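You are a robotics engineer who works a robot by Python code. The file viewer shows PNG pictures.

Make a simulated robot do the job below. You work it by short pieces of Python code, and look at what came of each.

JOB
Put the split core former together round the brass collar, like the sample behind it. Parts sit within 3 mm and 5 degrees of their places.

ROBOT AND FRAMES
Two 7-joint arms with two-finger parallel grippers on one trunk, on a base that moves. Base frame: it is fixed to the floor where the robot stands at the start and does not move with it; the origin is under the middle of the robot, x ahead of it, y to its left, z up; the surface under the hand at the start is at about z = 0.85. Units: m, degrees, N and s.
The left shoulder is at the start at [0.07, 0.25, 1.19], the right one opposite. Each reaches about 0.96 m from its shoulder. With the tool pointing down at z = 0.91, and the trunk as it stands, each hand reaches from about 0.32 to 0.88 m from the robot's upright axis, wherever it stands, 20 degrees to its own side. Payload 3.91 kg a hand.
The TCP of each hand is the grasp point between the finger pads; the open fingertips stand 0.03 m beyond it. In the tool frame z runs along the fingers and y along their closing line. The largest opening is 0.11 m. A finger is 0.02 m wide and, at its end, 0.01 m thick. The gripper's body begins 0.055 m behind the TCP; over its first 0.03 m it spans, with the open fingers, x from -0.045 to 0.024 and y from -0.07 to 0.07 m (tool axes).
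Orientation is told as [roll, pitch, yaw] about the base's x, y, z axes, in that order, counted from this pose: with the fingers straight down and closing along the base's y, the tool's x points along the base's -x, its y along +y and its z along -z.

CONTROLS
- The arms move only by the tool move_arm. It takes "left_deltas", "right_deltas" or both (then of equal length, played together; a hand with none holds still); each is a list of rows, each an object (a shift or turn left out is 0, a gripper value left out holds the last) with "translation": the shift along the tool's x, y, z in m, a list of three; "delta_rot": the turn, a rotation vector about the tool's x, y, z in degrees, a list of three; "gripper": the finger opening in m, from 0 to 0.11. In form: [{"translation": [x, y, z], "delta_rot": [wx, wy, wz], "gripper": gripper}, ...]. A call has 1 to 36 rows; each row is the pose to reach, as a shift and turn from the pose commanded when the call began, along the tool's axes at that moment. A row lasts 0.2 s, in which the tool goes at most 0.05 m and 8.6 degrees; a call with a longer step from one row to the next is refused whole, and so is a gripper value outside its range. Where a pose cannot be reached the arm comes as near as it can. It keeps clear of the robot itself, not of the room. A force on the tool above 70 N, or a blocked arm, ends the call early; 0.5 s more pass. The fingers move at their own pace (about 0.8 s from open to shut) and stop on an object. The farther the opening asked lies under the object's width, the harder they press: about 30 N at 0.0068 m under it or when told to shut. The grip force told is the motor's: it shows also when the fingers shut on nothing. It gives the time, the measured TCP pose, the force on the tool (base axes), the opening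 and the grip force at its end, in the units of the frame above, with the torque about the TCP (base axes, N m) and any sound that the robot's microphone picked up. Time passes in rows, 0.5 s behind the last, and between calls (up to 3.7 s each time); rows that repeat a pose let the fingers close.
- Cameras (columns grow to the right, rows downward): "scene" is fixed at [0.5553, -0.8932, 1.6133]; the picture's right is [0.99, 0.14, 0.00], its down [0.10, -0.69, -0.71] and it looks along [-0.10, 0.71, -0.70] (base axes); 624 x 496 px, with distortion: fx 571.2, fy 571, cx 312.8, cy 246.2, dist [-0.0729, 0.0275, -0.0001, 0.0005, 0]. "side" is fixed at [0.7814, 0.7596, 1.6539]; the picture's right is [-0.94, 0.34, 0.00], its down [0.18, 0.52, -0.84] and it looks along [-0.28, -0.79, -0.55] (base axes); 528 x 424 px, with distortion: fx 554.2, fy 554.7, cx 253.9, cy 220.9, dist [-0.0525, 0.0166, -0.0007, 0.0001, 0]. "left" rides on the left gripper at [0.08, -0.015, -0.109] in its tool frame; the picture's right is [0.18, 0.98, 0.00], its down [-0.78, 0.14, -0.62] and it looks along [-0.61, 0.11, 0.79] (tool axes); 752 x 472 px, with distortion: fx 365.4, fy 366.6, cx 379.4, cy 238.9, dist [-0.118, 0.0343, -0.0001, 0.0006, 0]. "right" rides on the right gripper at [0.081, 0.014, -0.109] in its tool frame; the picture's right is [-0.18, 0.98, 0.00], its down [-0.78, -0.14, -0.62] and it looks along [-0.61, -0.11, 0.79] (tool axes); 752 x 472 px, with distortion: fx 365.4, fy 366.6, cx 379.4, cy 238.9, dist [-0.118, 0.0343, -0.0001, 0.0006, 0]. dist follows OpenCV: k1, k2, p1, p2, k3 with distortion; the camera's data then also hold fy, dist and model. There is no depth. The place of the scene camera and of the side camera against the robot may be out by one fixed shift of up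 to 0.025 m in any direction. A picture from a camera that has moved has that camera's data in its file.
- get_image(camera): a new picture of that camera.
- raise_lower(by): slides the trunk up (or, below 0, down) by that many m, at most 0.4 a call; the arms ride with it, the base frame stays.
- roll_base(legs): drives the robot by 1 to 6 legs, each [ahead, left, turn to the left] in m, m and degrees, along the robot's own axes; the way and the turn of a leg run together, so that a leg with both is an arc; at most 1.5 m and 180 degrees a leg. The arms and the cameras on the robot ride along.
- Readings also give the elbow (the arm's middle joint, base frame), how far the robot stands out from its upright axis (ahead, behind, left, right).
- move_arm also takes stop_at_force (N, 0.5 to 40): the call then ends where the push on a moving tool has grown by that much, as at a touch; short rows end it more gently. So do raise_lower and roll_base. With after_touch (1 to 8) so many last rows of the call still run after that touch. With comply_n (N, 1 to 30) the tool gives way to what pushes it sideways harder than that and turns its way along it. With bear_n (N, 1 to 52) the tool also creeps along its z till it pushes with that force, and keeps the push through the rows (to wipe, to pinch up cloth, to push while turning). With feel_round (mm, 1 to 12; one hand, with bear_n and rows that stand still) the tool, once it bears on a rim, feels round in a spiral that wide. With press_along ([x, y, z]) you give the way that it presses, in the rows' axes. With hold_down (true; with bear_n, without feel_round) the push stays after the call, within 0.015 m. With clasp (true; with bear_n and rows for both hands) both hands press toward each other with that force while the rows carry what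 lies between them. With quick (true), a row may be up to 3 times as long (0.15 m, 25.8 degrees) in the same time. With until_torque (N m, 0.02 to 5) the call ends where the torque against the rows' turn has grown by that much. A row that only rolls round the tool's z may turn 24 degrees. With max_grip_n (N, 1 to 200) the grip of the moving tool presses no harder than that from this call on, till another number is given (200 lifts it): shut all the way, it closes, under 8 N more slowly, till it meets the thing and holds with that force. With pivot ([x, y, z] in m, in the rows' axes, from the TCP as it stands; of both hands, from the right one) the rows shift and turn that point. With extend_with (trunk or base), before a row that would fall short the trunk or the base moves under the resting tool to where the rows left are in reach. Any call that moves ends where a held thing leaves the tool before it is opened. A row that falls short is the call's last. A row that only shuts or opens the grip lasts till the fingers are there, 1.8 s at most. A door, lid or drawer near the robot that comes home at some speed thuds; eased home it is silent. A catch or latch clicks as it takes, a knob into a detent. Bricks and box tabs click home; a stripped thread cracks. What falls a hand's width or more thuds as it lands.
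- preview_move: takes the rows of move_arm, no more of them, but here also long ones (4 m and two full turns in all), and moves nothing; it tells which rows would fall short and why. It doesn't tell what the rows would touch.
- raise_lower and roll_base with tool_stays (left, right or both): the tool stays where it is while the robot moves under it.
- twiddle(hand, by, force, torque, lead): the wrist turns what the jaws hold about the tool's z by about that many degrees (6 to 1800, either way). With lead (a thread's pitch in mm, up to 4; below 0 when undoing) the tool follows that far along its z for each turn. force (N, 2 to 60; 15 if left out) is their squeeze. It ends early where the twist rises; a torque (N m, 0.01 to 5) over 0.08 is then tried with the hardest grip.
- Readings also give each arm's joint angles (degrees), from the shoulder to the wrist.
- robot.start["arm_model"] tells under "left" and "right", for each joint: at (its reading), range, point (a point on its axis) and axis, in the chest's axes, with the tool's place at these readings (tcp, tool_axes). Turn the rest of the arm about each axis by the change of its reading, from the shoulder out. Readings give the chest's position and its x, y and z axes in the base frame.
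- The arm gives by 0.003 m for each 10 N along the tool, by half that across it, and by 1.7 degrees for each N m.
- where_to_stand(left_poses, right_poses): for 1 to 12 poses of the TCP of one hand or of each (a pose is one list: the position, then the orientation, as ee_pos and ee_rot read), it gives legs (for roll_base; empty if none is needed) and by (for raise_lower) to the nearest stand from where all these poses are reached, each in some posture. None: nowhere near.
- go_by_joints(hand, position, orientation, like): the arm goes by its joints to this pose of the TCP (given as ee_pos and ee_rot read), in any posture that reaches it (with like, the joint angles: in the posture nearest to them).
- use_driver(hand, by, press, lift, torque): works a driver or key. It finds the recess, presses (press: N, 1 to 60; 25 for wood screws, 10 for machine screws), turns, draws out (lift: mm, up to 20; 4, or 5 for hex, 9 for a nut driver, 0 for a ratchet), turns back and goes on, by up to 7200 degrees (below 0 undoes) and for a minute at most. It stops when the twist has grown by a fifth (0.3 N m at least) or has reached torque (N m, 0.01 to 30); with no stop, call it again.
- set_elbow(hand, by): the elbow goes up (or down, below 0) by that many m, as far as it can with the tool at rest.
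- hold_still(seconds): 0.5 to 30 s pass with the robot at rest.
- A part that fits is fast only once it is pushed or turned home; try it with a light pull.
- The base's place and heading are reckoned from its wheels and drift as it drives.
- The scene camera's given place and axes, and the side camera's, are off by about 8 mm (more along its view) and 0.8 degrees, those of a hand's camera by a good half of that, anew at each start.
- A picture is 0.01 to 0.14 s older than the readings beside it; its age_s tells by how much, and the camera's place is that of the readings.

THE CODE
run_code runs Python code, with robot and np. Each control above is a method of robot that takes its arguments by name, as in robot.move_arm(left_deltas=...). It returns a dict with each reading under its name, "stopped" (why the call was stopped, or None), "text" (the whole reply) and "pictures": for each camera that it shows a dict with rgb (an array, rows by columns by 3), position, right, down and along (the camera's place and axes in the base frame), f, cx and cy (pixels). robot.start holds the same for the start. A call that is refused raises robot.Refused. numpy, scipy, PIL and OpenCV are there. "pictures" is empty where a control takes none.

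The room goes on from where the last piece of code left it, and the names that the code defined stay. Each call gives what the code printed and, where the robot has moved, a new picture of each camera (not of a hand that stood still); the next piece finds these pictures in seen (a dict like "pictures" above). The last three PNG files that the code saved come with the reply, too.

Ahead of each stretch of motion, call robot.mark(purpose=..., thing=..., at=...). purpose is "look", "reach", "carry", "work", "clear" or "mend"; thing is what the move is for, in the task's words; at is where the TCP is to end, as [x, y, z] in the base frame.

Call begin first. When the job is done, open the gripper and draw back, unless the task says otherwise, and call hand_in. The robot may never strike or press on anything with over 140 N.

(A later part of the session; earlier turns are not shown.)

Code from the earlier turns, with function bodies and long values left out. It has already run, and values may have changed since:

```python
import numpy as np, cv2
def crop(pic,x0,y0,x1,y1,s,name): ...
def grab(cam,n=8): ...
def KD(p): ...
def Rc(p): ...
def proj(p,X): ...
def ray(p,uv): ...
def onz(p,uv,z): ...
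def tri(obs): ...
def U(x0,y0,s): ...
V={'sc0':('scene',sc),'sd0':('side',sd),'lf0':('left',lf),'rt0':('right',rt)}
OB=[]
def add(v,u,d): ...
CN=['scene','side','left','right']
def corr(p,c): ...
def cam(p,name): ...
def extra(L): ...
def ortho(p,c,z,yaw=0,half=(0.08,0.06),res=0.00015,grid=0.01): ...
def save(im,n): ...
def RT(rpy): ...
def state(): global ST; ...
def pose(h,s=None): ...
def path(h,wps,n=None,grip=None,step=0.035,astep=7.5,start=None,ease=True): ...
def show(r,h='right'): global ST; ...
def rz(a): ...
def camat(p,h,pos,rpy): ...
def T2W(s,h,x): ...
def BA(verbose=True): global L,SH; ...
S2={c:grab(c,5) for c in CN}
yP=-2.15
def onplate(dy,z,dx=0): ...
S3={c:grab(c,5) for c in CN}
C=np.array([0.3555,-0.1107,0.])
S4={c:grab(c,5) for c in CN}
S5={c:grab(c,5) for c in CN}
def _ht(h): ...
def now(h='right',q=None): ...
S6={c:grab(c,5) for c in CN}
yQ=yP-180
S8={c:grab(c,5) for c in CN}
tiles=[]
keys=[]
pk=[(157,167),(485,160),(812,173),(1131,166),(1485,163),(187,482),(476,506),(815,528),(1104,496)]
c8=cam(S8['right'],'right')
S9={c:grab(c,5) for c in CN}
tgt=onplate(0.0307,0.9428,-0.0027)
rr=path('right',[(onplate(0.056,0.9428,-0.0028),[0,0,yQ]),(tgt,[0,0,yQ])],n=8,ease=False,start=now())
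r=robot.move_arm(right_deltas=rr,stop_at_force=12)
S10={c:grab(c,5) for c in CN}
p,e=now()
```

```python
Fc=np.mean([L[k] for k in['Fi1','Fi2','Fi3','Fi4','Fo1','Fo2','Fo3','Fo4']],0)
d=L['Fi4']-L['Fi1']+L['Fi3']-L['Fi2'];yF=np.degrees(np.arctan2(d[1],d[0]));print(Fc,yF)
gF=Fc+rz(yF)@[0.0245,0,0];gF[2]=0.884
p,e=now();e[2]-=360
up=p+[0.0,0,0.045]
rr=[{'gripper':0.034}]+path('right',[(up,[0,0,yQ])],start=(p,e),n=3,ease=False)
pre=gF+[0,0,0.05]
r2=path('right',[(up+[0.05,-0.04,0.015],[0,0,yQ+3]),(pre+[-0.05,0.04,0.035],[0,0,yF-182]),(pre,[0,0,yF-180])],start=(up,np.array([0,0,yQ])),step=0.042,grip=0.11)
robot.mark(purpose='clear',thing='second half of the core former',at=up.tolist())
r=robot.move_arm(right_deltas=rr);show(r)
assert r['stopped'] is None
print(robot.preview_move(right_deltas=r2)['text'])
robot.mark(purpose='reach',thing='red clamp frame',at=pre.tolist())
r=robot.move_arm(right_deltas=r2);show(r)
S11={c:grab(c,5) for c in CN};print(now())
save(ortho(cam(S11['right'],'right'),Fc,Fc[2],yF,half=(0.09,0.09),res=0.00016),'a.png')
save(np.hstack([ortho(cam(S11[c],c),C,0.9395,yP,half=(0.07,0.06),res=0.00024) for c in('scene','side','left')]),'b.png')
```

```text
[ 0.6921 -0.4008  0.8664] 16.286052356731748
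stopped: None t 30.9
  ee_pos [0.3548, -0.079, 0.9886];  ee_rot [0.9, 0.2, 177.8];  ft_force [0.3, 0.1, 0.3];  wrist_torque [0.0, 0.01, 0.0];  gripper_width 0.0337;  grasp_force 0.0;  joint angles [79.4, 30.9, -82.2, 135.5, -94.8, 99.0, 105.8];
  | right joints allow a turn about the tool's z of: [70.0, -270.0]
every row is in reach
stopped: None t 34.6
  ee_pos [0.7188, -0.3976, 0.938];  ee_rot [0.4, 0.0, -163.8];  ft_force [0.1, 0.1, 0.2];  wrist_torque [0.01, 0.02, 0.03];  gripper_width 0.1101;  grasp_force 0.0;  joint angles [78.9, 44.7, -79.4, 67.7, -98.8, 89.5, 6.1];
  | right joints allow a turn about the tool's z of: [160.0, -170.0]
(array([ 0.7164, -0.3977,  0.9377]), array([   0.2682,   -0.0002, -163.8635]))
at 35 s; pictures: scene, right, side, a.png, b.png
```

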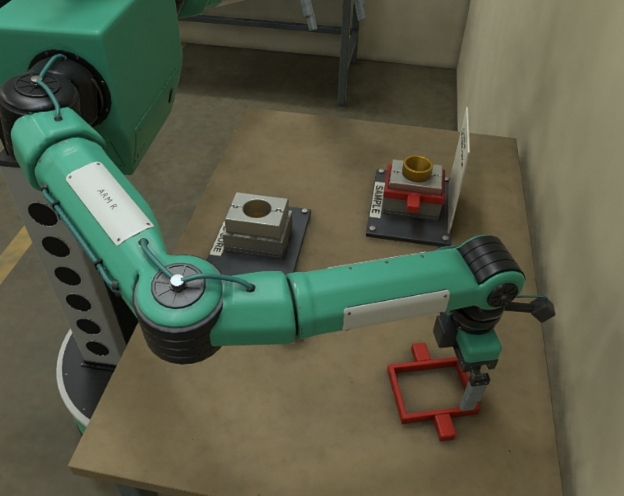

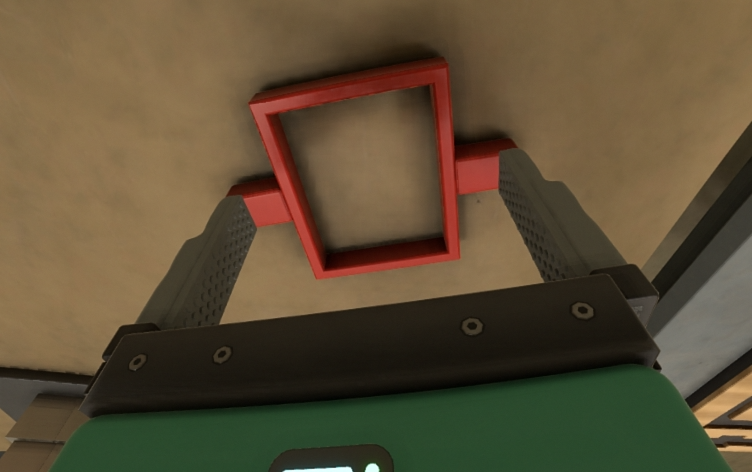

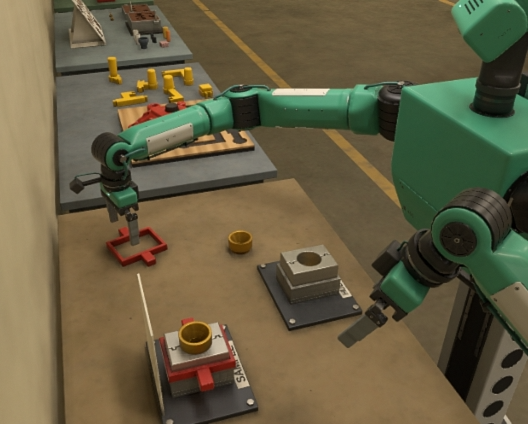

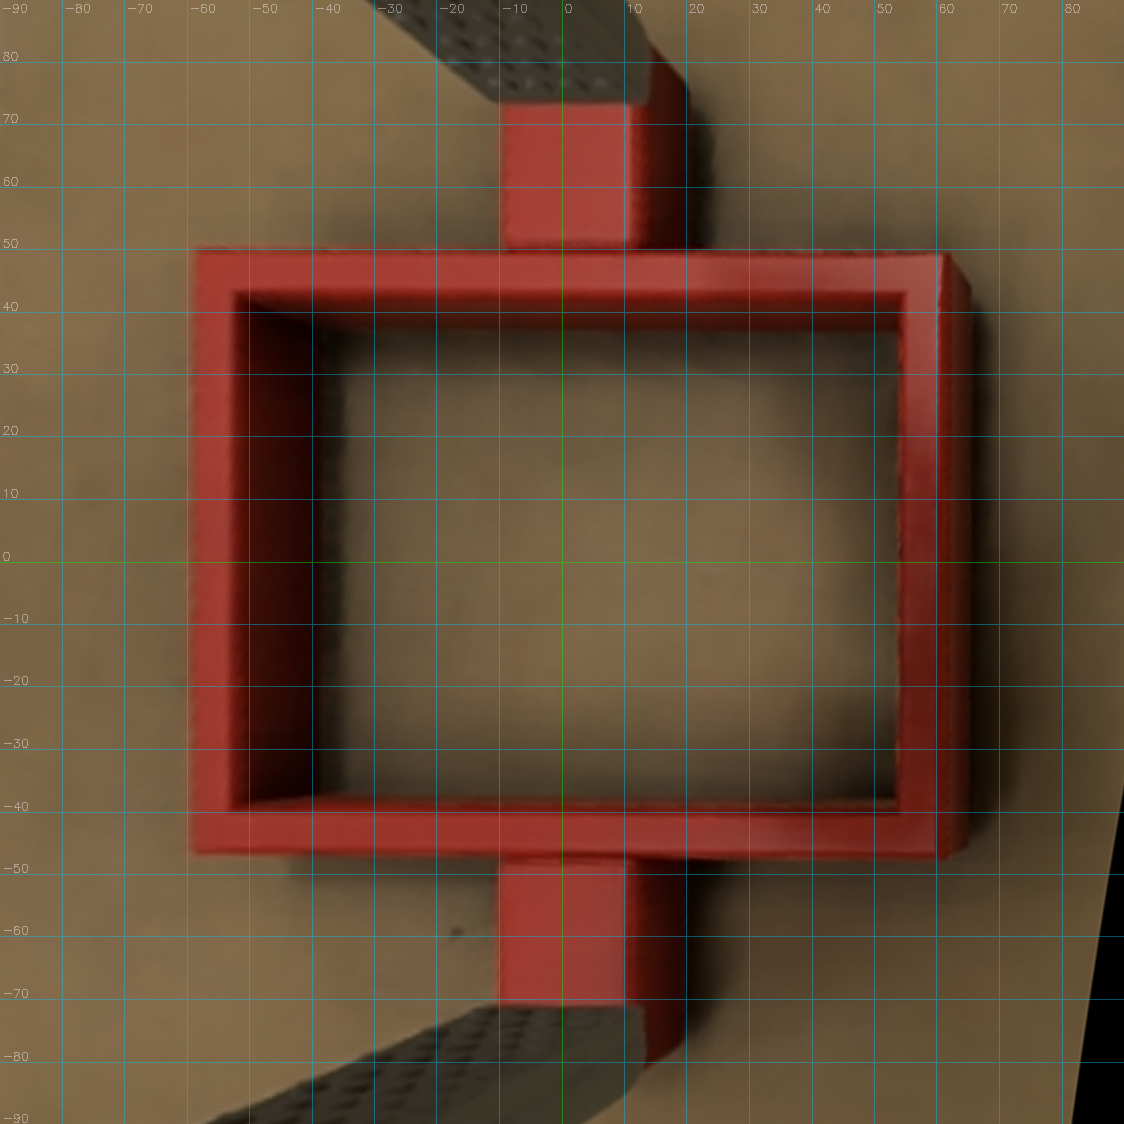

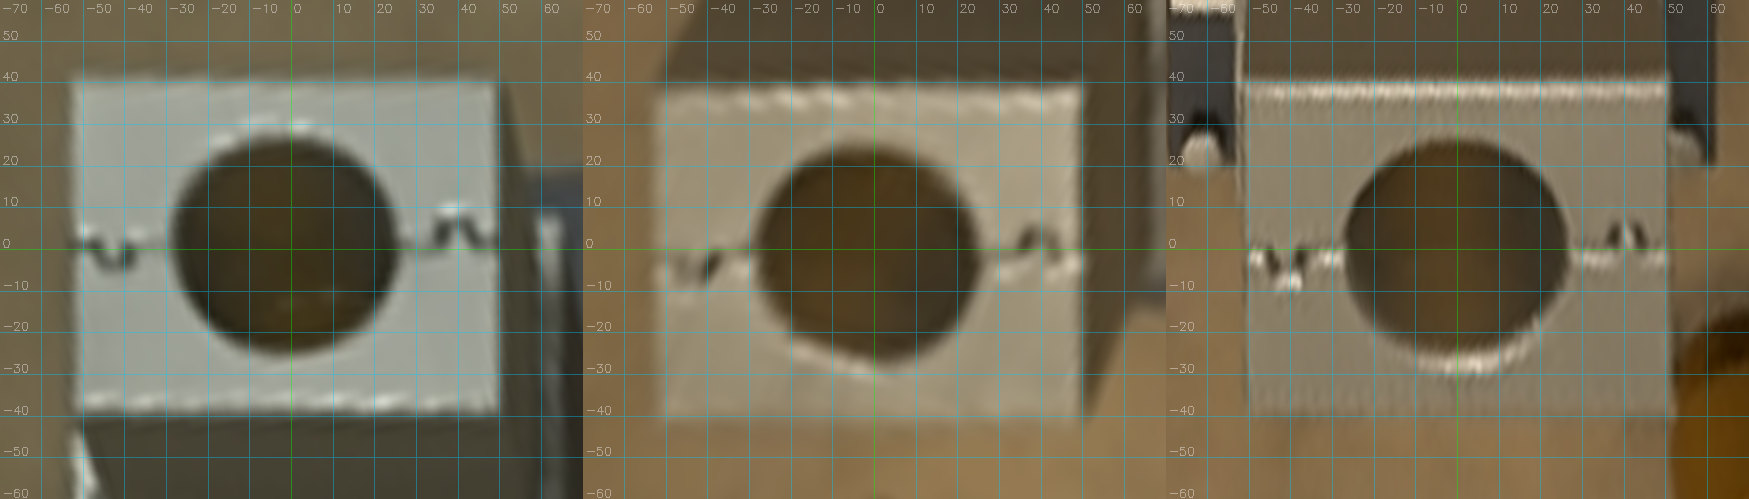

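```python
yF2=yF-0.3
gF=Fc+rz(yF)@[0.0258,0.0012,0];gF[2]=0.8838
rr=path('right',[(gF+[0,0,0.025],[0,0,yF2-180]),(gF,[0,0,yF2-180])],step=0.018,start=now())
rr.append(dict(rr[-1],gripper=0.0))
robot.mark(purpose='reach',thing='red clamp frame',at=gF.tolist())
r=robot.move_arm(right_deltas=rr);show(r)
S12={c:grab(c,5) for c in CN};p,e=now();print(p,e)
save(ortho(cam(S12['right'],'right'),p,Fc[2],e[2]+180,half=(0.09,0.07),res=0.00014),'a.png')
crop(S12['scene'],375,330,495,450,9,'b.png')
```

```text
stopped: None t 37.1
  ee_pos [0.7181, -0.3919, 0.8827];  ee_rot [0.5, -0.1, -163.9];  ft_force [-0.3, -0.3, 0.2];  wrist_torque [0.01, -0.06, 0.04];  gripper_width 0.0976;  grasp_force 30.1;  joint angles [75.2, 43.2, -81.5, 65.6, -99.7, 84.1, 6.0];
  | right joints allow a turn about the tool's z of: [170.0, -170.0]
[ 0.7174 -0.3936  0.8834] [   0.3114   -0.1092 -163.9439]
at 37 s; pictures: scene, right, side, a.png, b.png
```

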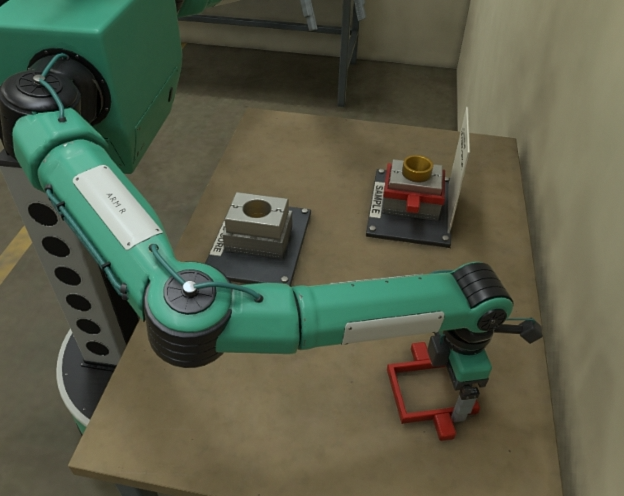

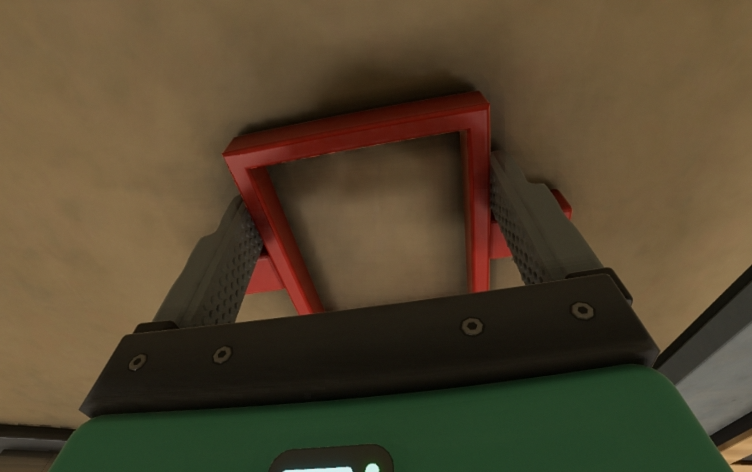

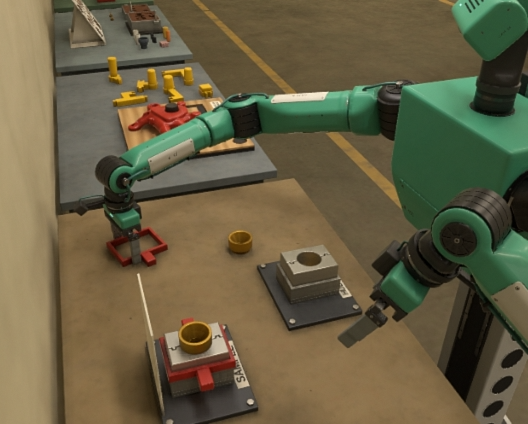

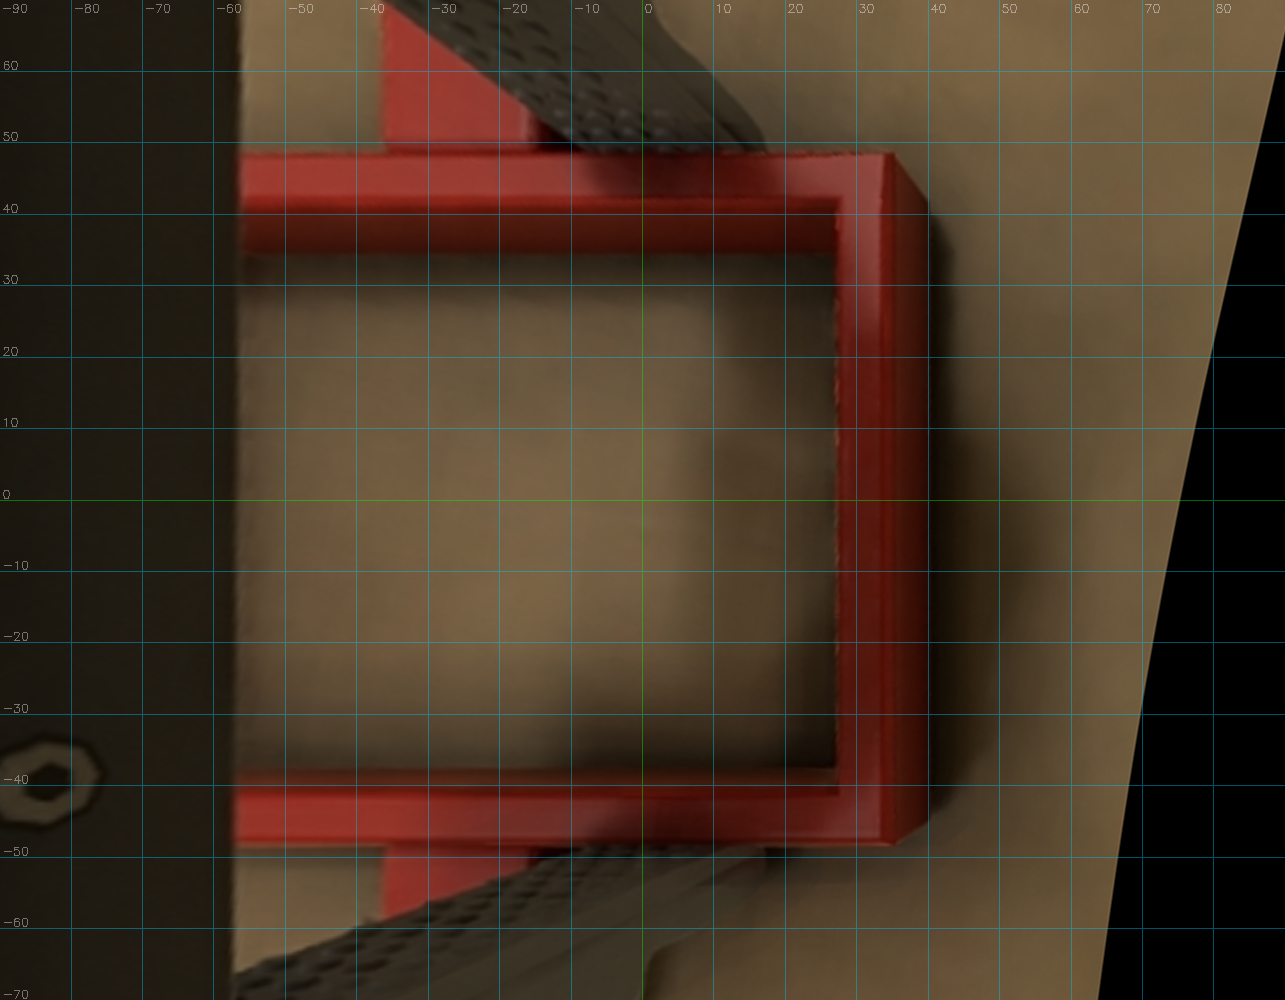

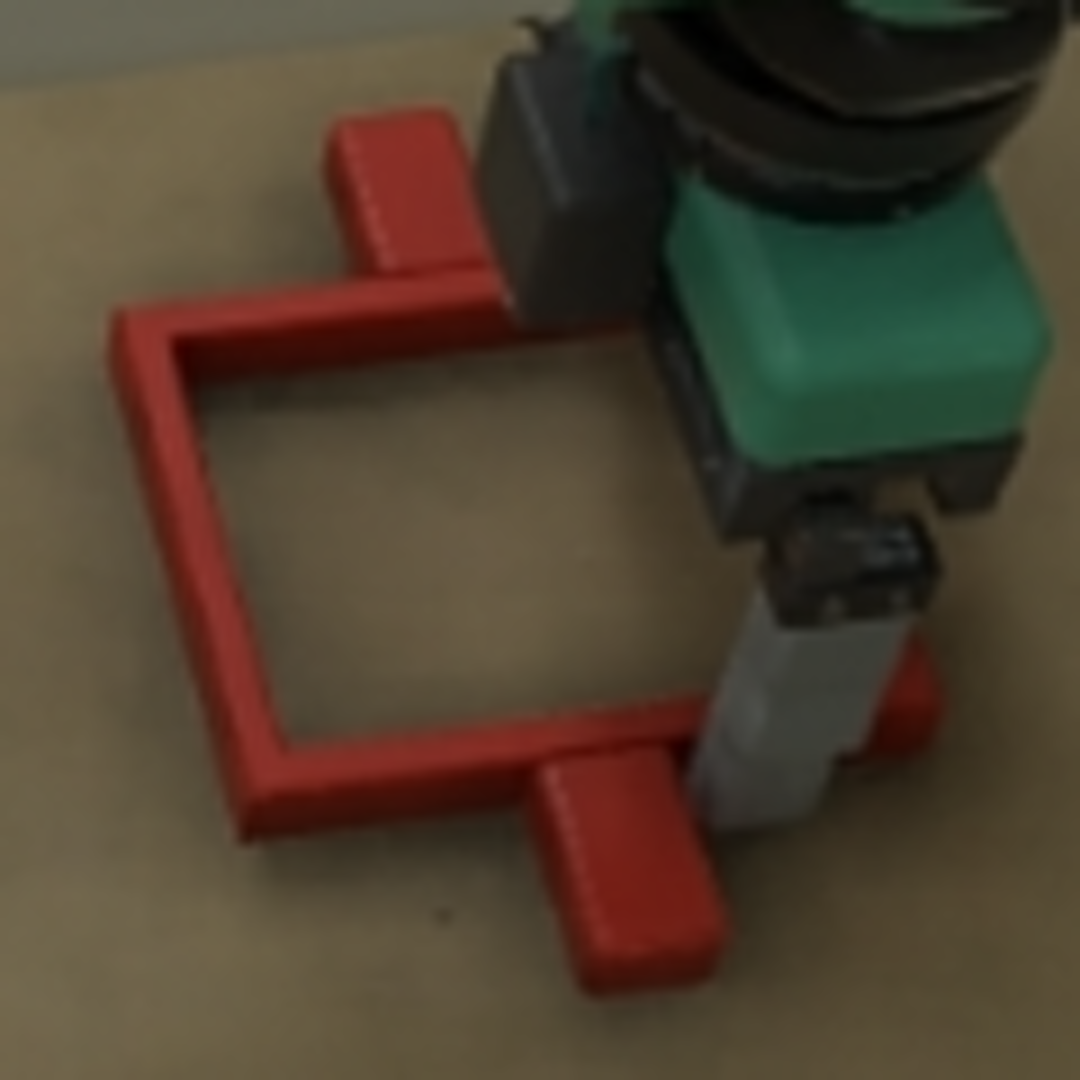

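```python
tgt=onplate(0.0,0.981,-0.002+0.026)
e[2]=e[2]%360-360
wps=[(p+[-0.004,0.003,0.035],[0,0,e[2]-1]),(np.array([0.60,-0.29,0.99]),[0,0,-171]),(tgt+[0.04,-0.03,0.02],[0,0,yQ+1]),(tgt,[0,0,yQ])]
rr=path('right',wps,step=0.036,start=(p,e))
print(len(rr),robot.preview_move(right_deltas=rr)['text'])
robot.mark(purpose='carry',thing='red clamp frame',at=tgt.tolist())
r=robot.move_arm(right_deltas=rr);show(r)
S13={c:grab(c,5) for c in CN};p,e=now();print(p,e,rz(-yP)@(p-C))
c13=cam(S13['right'],'right')
save(np.hstack([ortho(c13,C,z,yP,half=(0.07,0.065),res=0.00016) for z in (p[2]-0.017,0.9405)]),'a.png')
crop(S13['left'],40,0,260,180,6,'c.png')
crop(S13['side'],250,210,370,330,8,'b.png')
```

```text
16 every row is in reach
stopped: None t 41.3
  ee_pos [0.3792, -0.1105, 0.981];  ee_rot [0.0, 0.2, 178.0];  ft_force [0.4, 0.1, -2.1];  wrist_torque [0.04, -0.08, -0.03];  gripper_width 0.0976;  grasp_force 30.1;  joint angles [77.9, 37.6, -81.5, 134.5, -96.4, 97.5, 97.7];
  | right joints allow a turn about the tool's z of: [70.0, -270.0]
[ 0.3783 -0.1118  0.9811] [ -0.1982   0.1788 177.9427] [ 0.0228 -0.0003  0.9811]
at 41 s; pictures: scene, right, side, a.png, c.png, b.png
```

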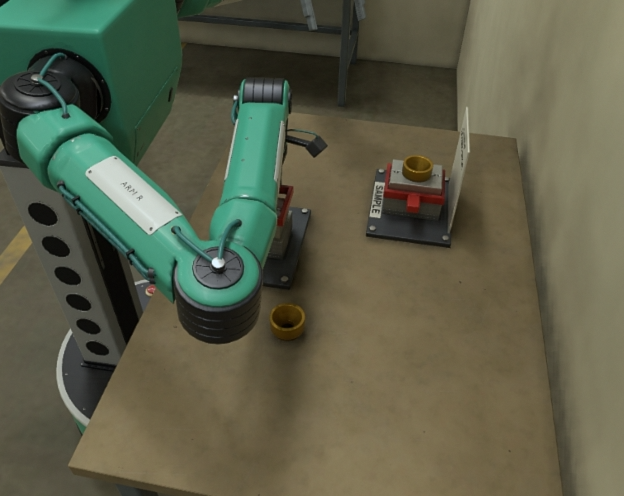

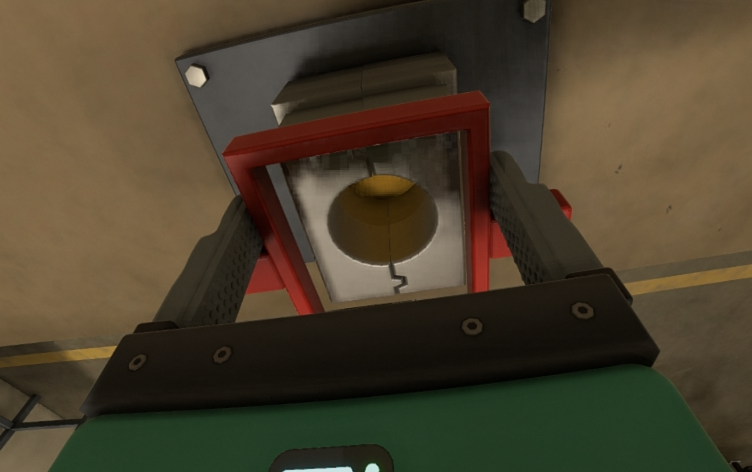

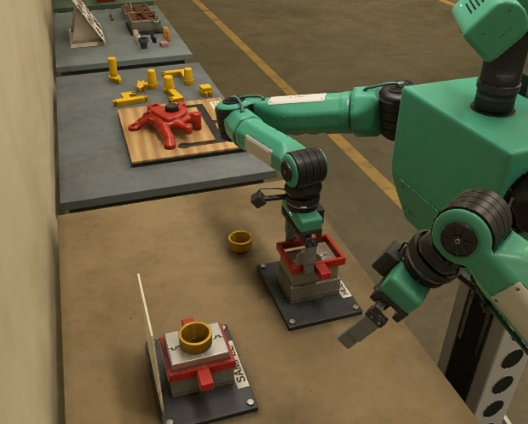

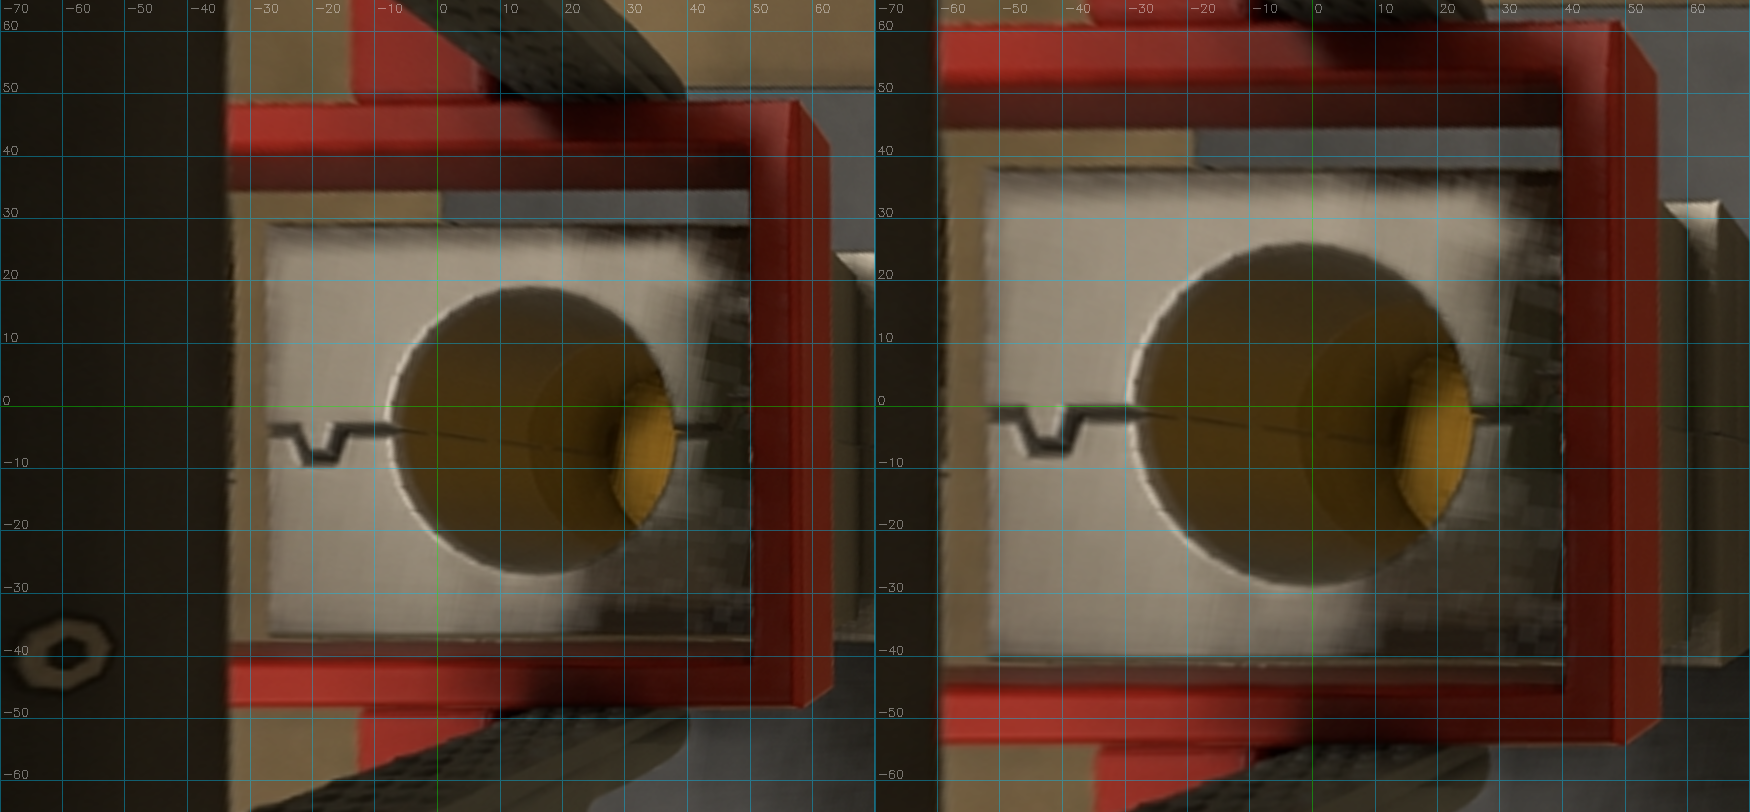

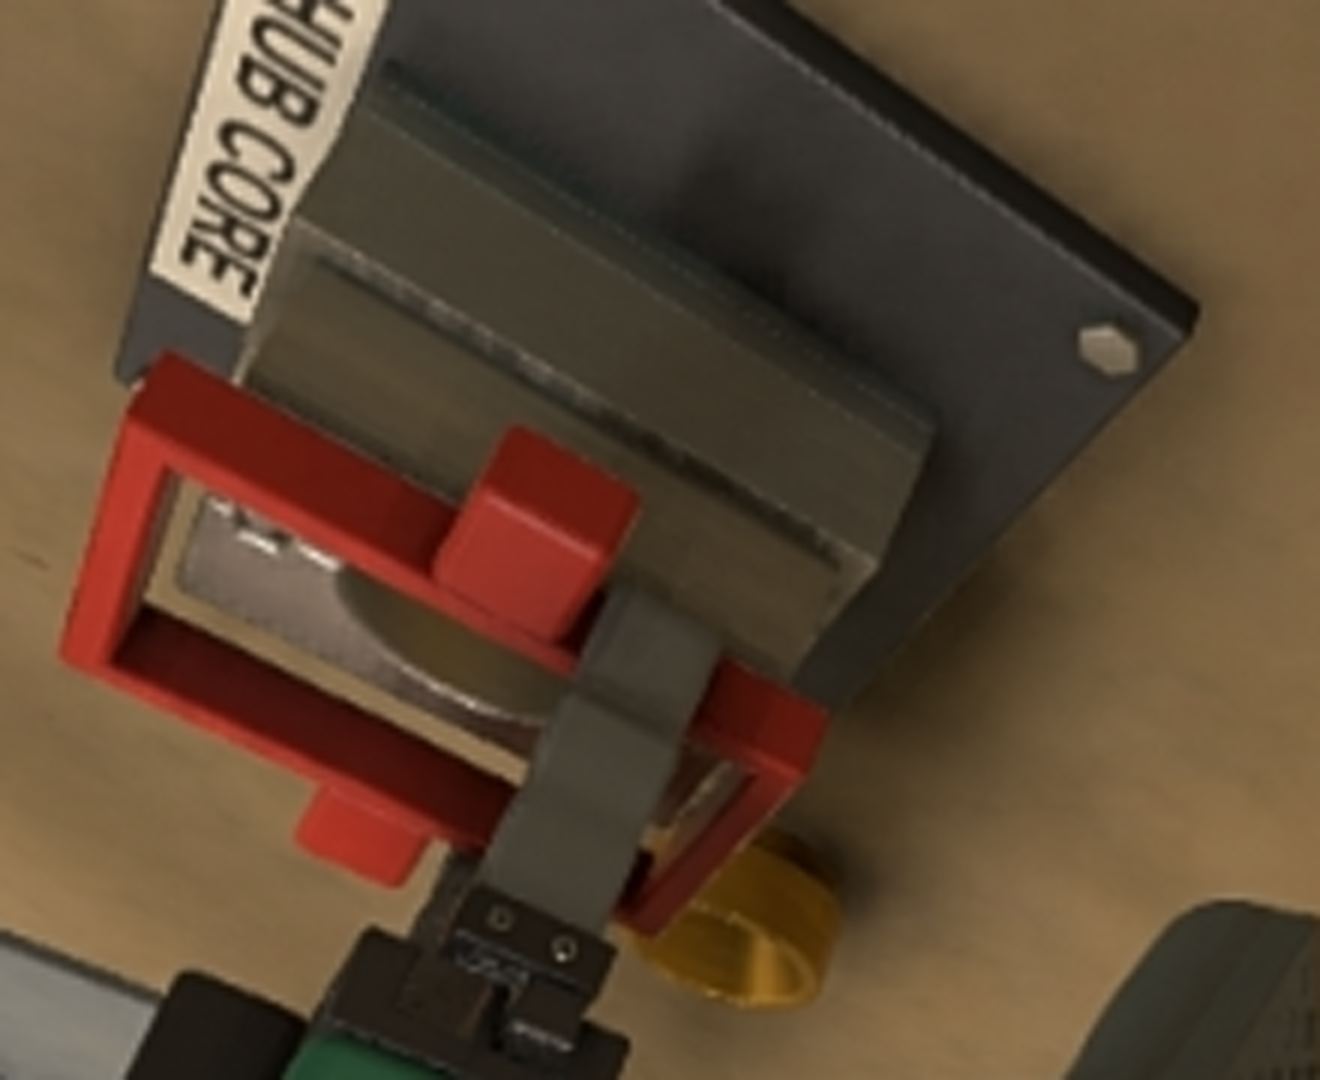

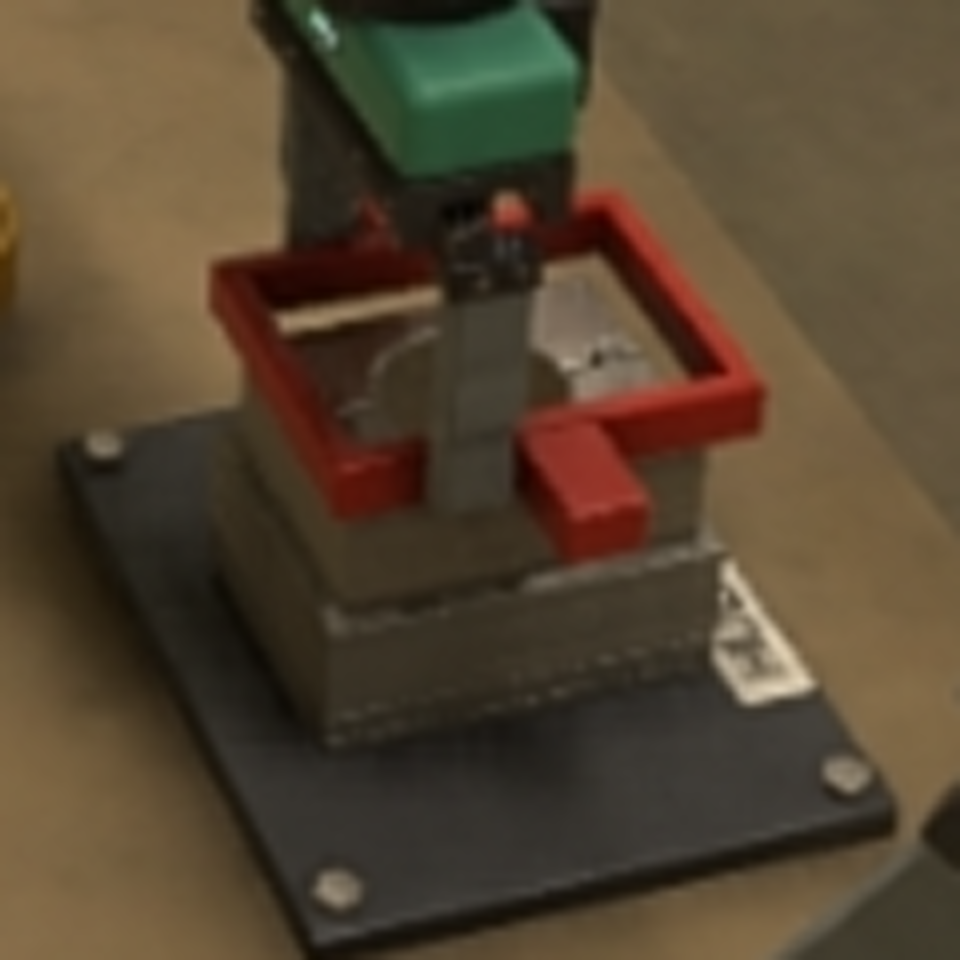

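```python
p,e=now();e[2]=e[2]%360-360
q=p+rz(yP)@[0.0013,-0.0016,0]
ro=[0.1,0,e[2]-0.35]
tgt=np.r_[q[:2],0.935]
rr=path('right',[(np.r_[q[:2],0.977],ro),(tgt,ro)],n=11,ease=False,start=(p,e))
robot.mark(purpose='carry',thing='red clamp frame',at=[q[0],q[1],0.939])
r=robot.move_arm(right_deltas=rr,stop_at_force=6);show(r)
S14={c:grab(c,5) for c in CN};p,e=now();print(p,e,rz(-yP)@(p-C))
crop(S14['left'],40,0,260,180,6,'c.png')
crop(S14['side'],250,210,370,330,8,'b.png')
```

```text
stopped: stopped in row 11 (right hand): the force on the tool changed by as much as was asked; the commanded pose now lies on the row's line, as far along as the tool got t 44.1
  ee_pos [0.3823, -0.1111, 0.9399];  ee_rot [0.3, -0.2, 177.6];  ft_force [-0.5, 0.4, -0.7];  wrist_torque [-0.06, -0.08, 0.05];  gripper_width 0.0976;  grasp_force 29.9;  joint angles [73.9, 38.0, -84.7, 133.1, -102.5, 95.3, 96.4];
  | right joints allow a turn about the tool's z of: [80.0, -270.0]
  | stopped in row 11 (right hand): the force on the tool changed by as much as was asked; the commanded pose now lies on the row's line, as far along as the tool got
[ 0.3805 -0.1114  0.9404] [  0.0405  -0.1713 177.5234] [0.025  0.0003 0.9404]
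at 44 s; pictures: scene, right, side, c.png, b.png
```

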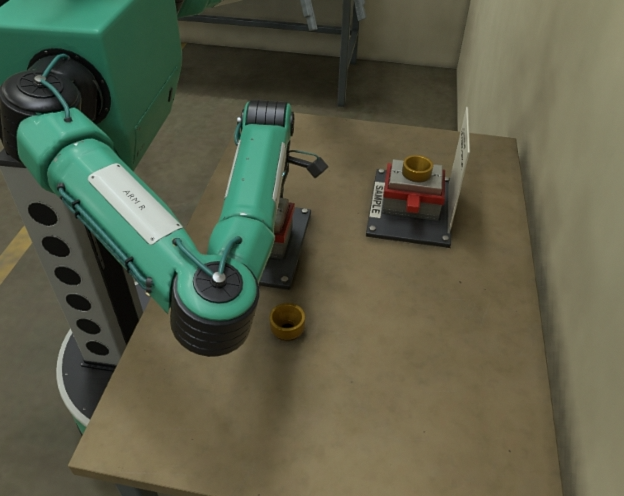

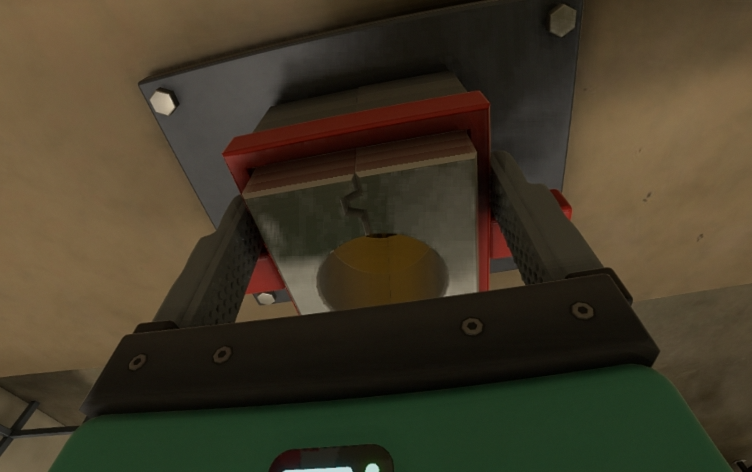

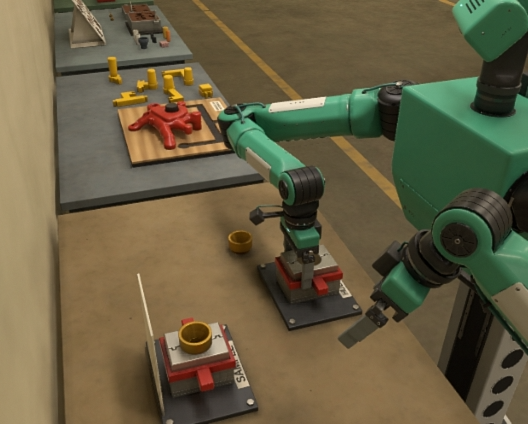

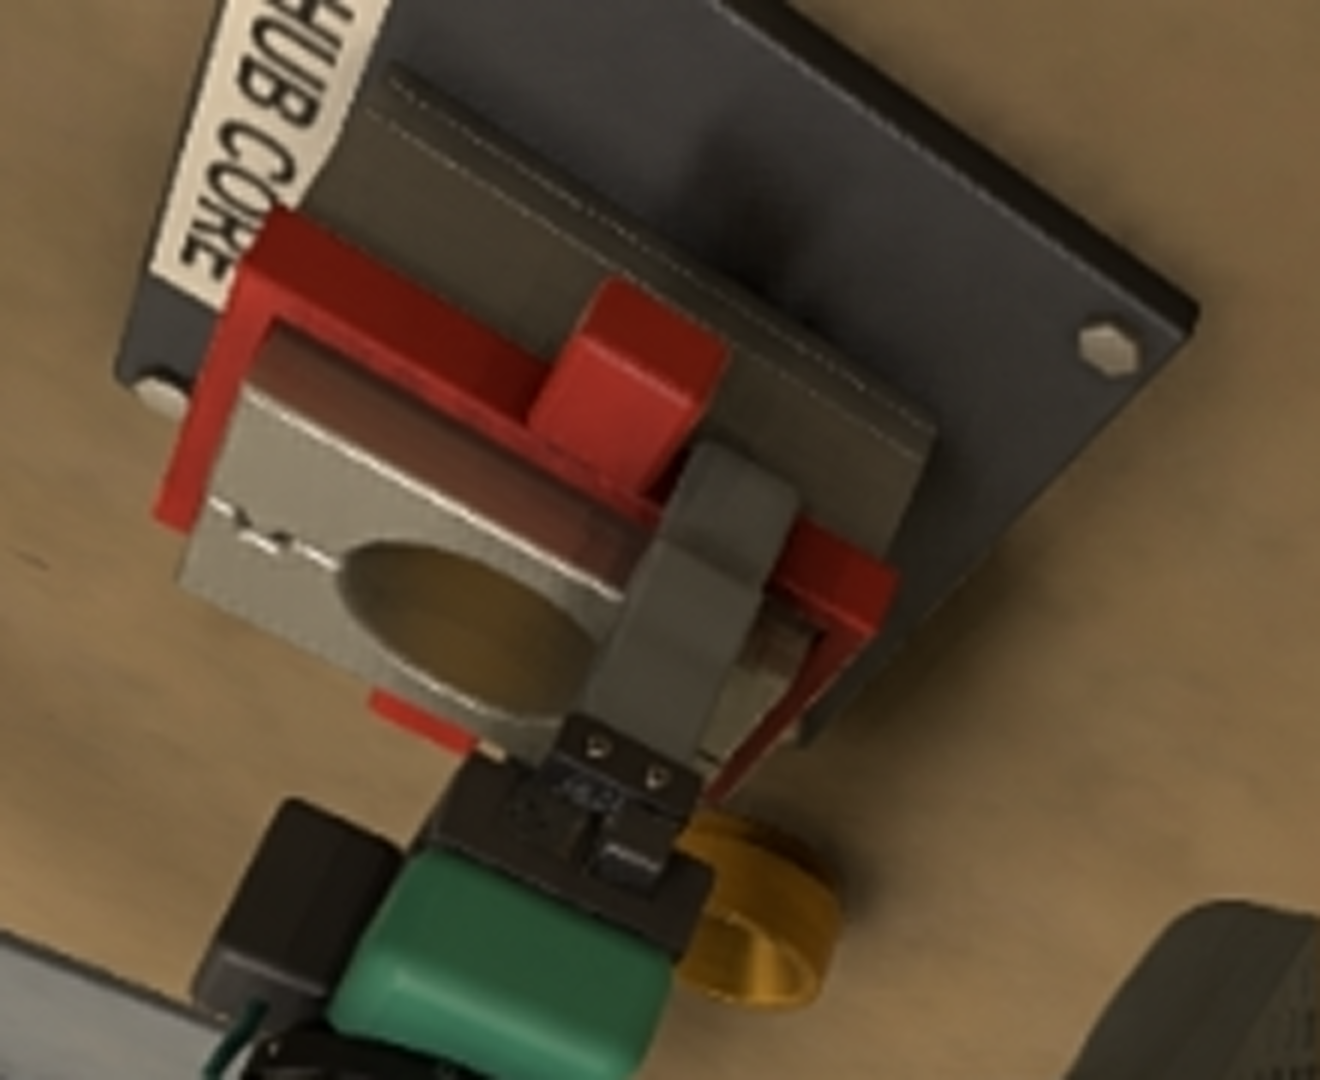

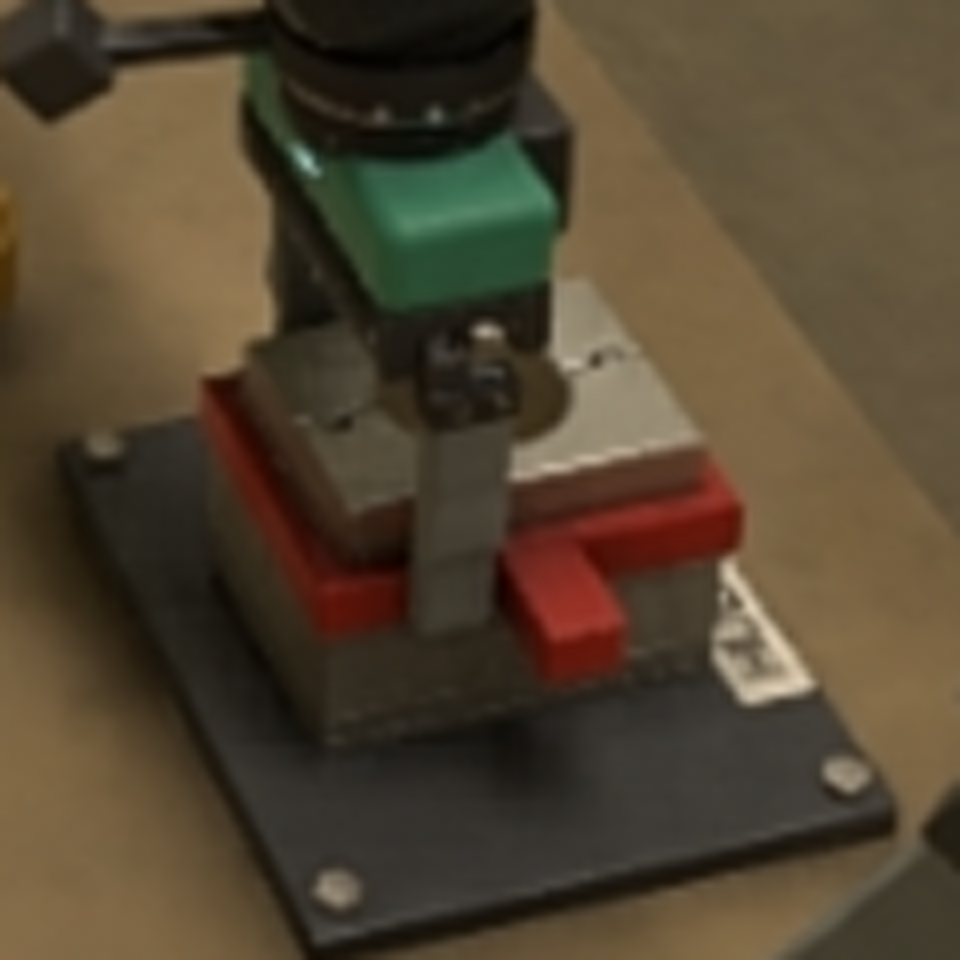

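```python
p,e=now();e[2]=e[2]%360-360
up=p+[0.0,0,0.05]
rr=[{'gripper':0.11}]+path('right',[(up,e)],start=(p,e),n=3,ease=False)
gC=np.r_[L['CUP'][:2],0.893]
pre=gC+[0,0,0.045]
r2=path('right',[(up+[0.02,-0.06,0.006],[0,0,yQ]),(pre+[-0.008,0.03,0.035],[0,0,yQ]),(pre,[0,0,yQ])],start=(up,e),step=0.038,grip=0.085)
for row in r2[:3]: row['gripper']=0.11
robot.mark(purpose='clear',thing='red clamp frame',at=up.tolist())
r=robot.move_arm(right_deltas=rr);show(r)
assert r['stopped'] is None
t=robot.preview_move(right_deltas=r2)['text'];print(t);assert 'every row' in t
robot.mark(purpose='reach',thing='brass cup',at=pre.tolist())
r=robot.move_arm(right_deltas=r2);show(r)
S15={c:grab(c,5) for c in CN};print(now())
save(ortho(cam(S15['right'],'right'),gC,0.8833,yP,half=(0.06,0.05),res=0.00012),'a.png')
crop(S15['left'],40,0,260,190,6,'c.png')
crop(S15['side'],250,210,370,330,8,'b.png')
```

```text
stopped: None t 45.5
  ee_pos [0.381, -0.1113, 0.9916];  ee_rot [0.3, -0.3, 177.6];  ft_force [0.6, 0.5, -0.2];  wrist_torque [-0.04, 0.01, -0.01];  gripper_width 0.1099;  grasp_force 0.1;  joint angles [78.3, 37.5, -79.9, 134.2, -94.5, 98.7, 97.9];
  | right joints allow a turn about the tool's z of: [70.0, -270.0]
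every row is in reach
stopped: None t 48.4
  ee_pos [0.4452, -0.3112, 0.9394];  ee_rot [0.2, 0.3, 177.7];  ft_force [-0.2, -0.8, -0.3];  wrist_torque [0.01, 0.01, 0.0];  gripper_width 0.0852;  grasp_force 0.0;  joint angles [71.0, 68.3, -79.0, 126.7, -99.9, 88.7, 60.2];
  | right joints allow a turn about the tool's z of: [110.0, -230.0]
(array([ 0.4452, -0.3133,  0.9401]), array([  0.0397,   0.2568, 177.6207]))
at 48 s; pictures: scene, right, side, a.png, c.png, b.png
```

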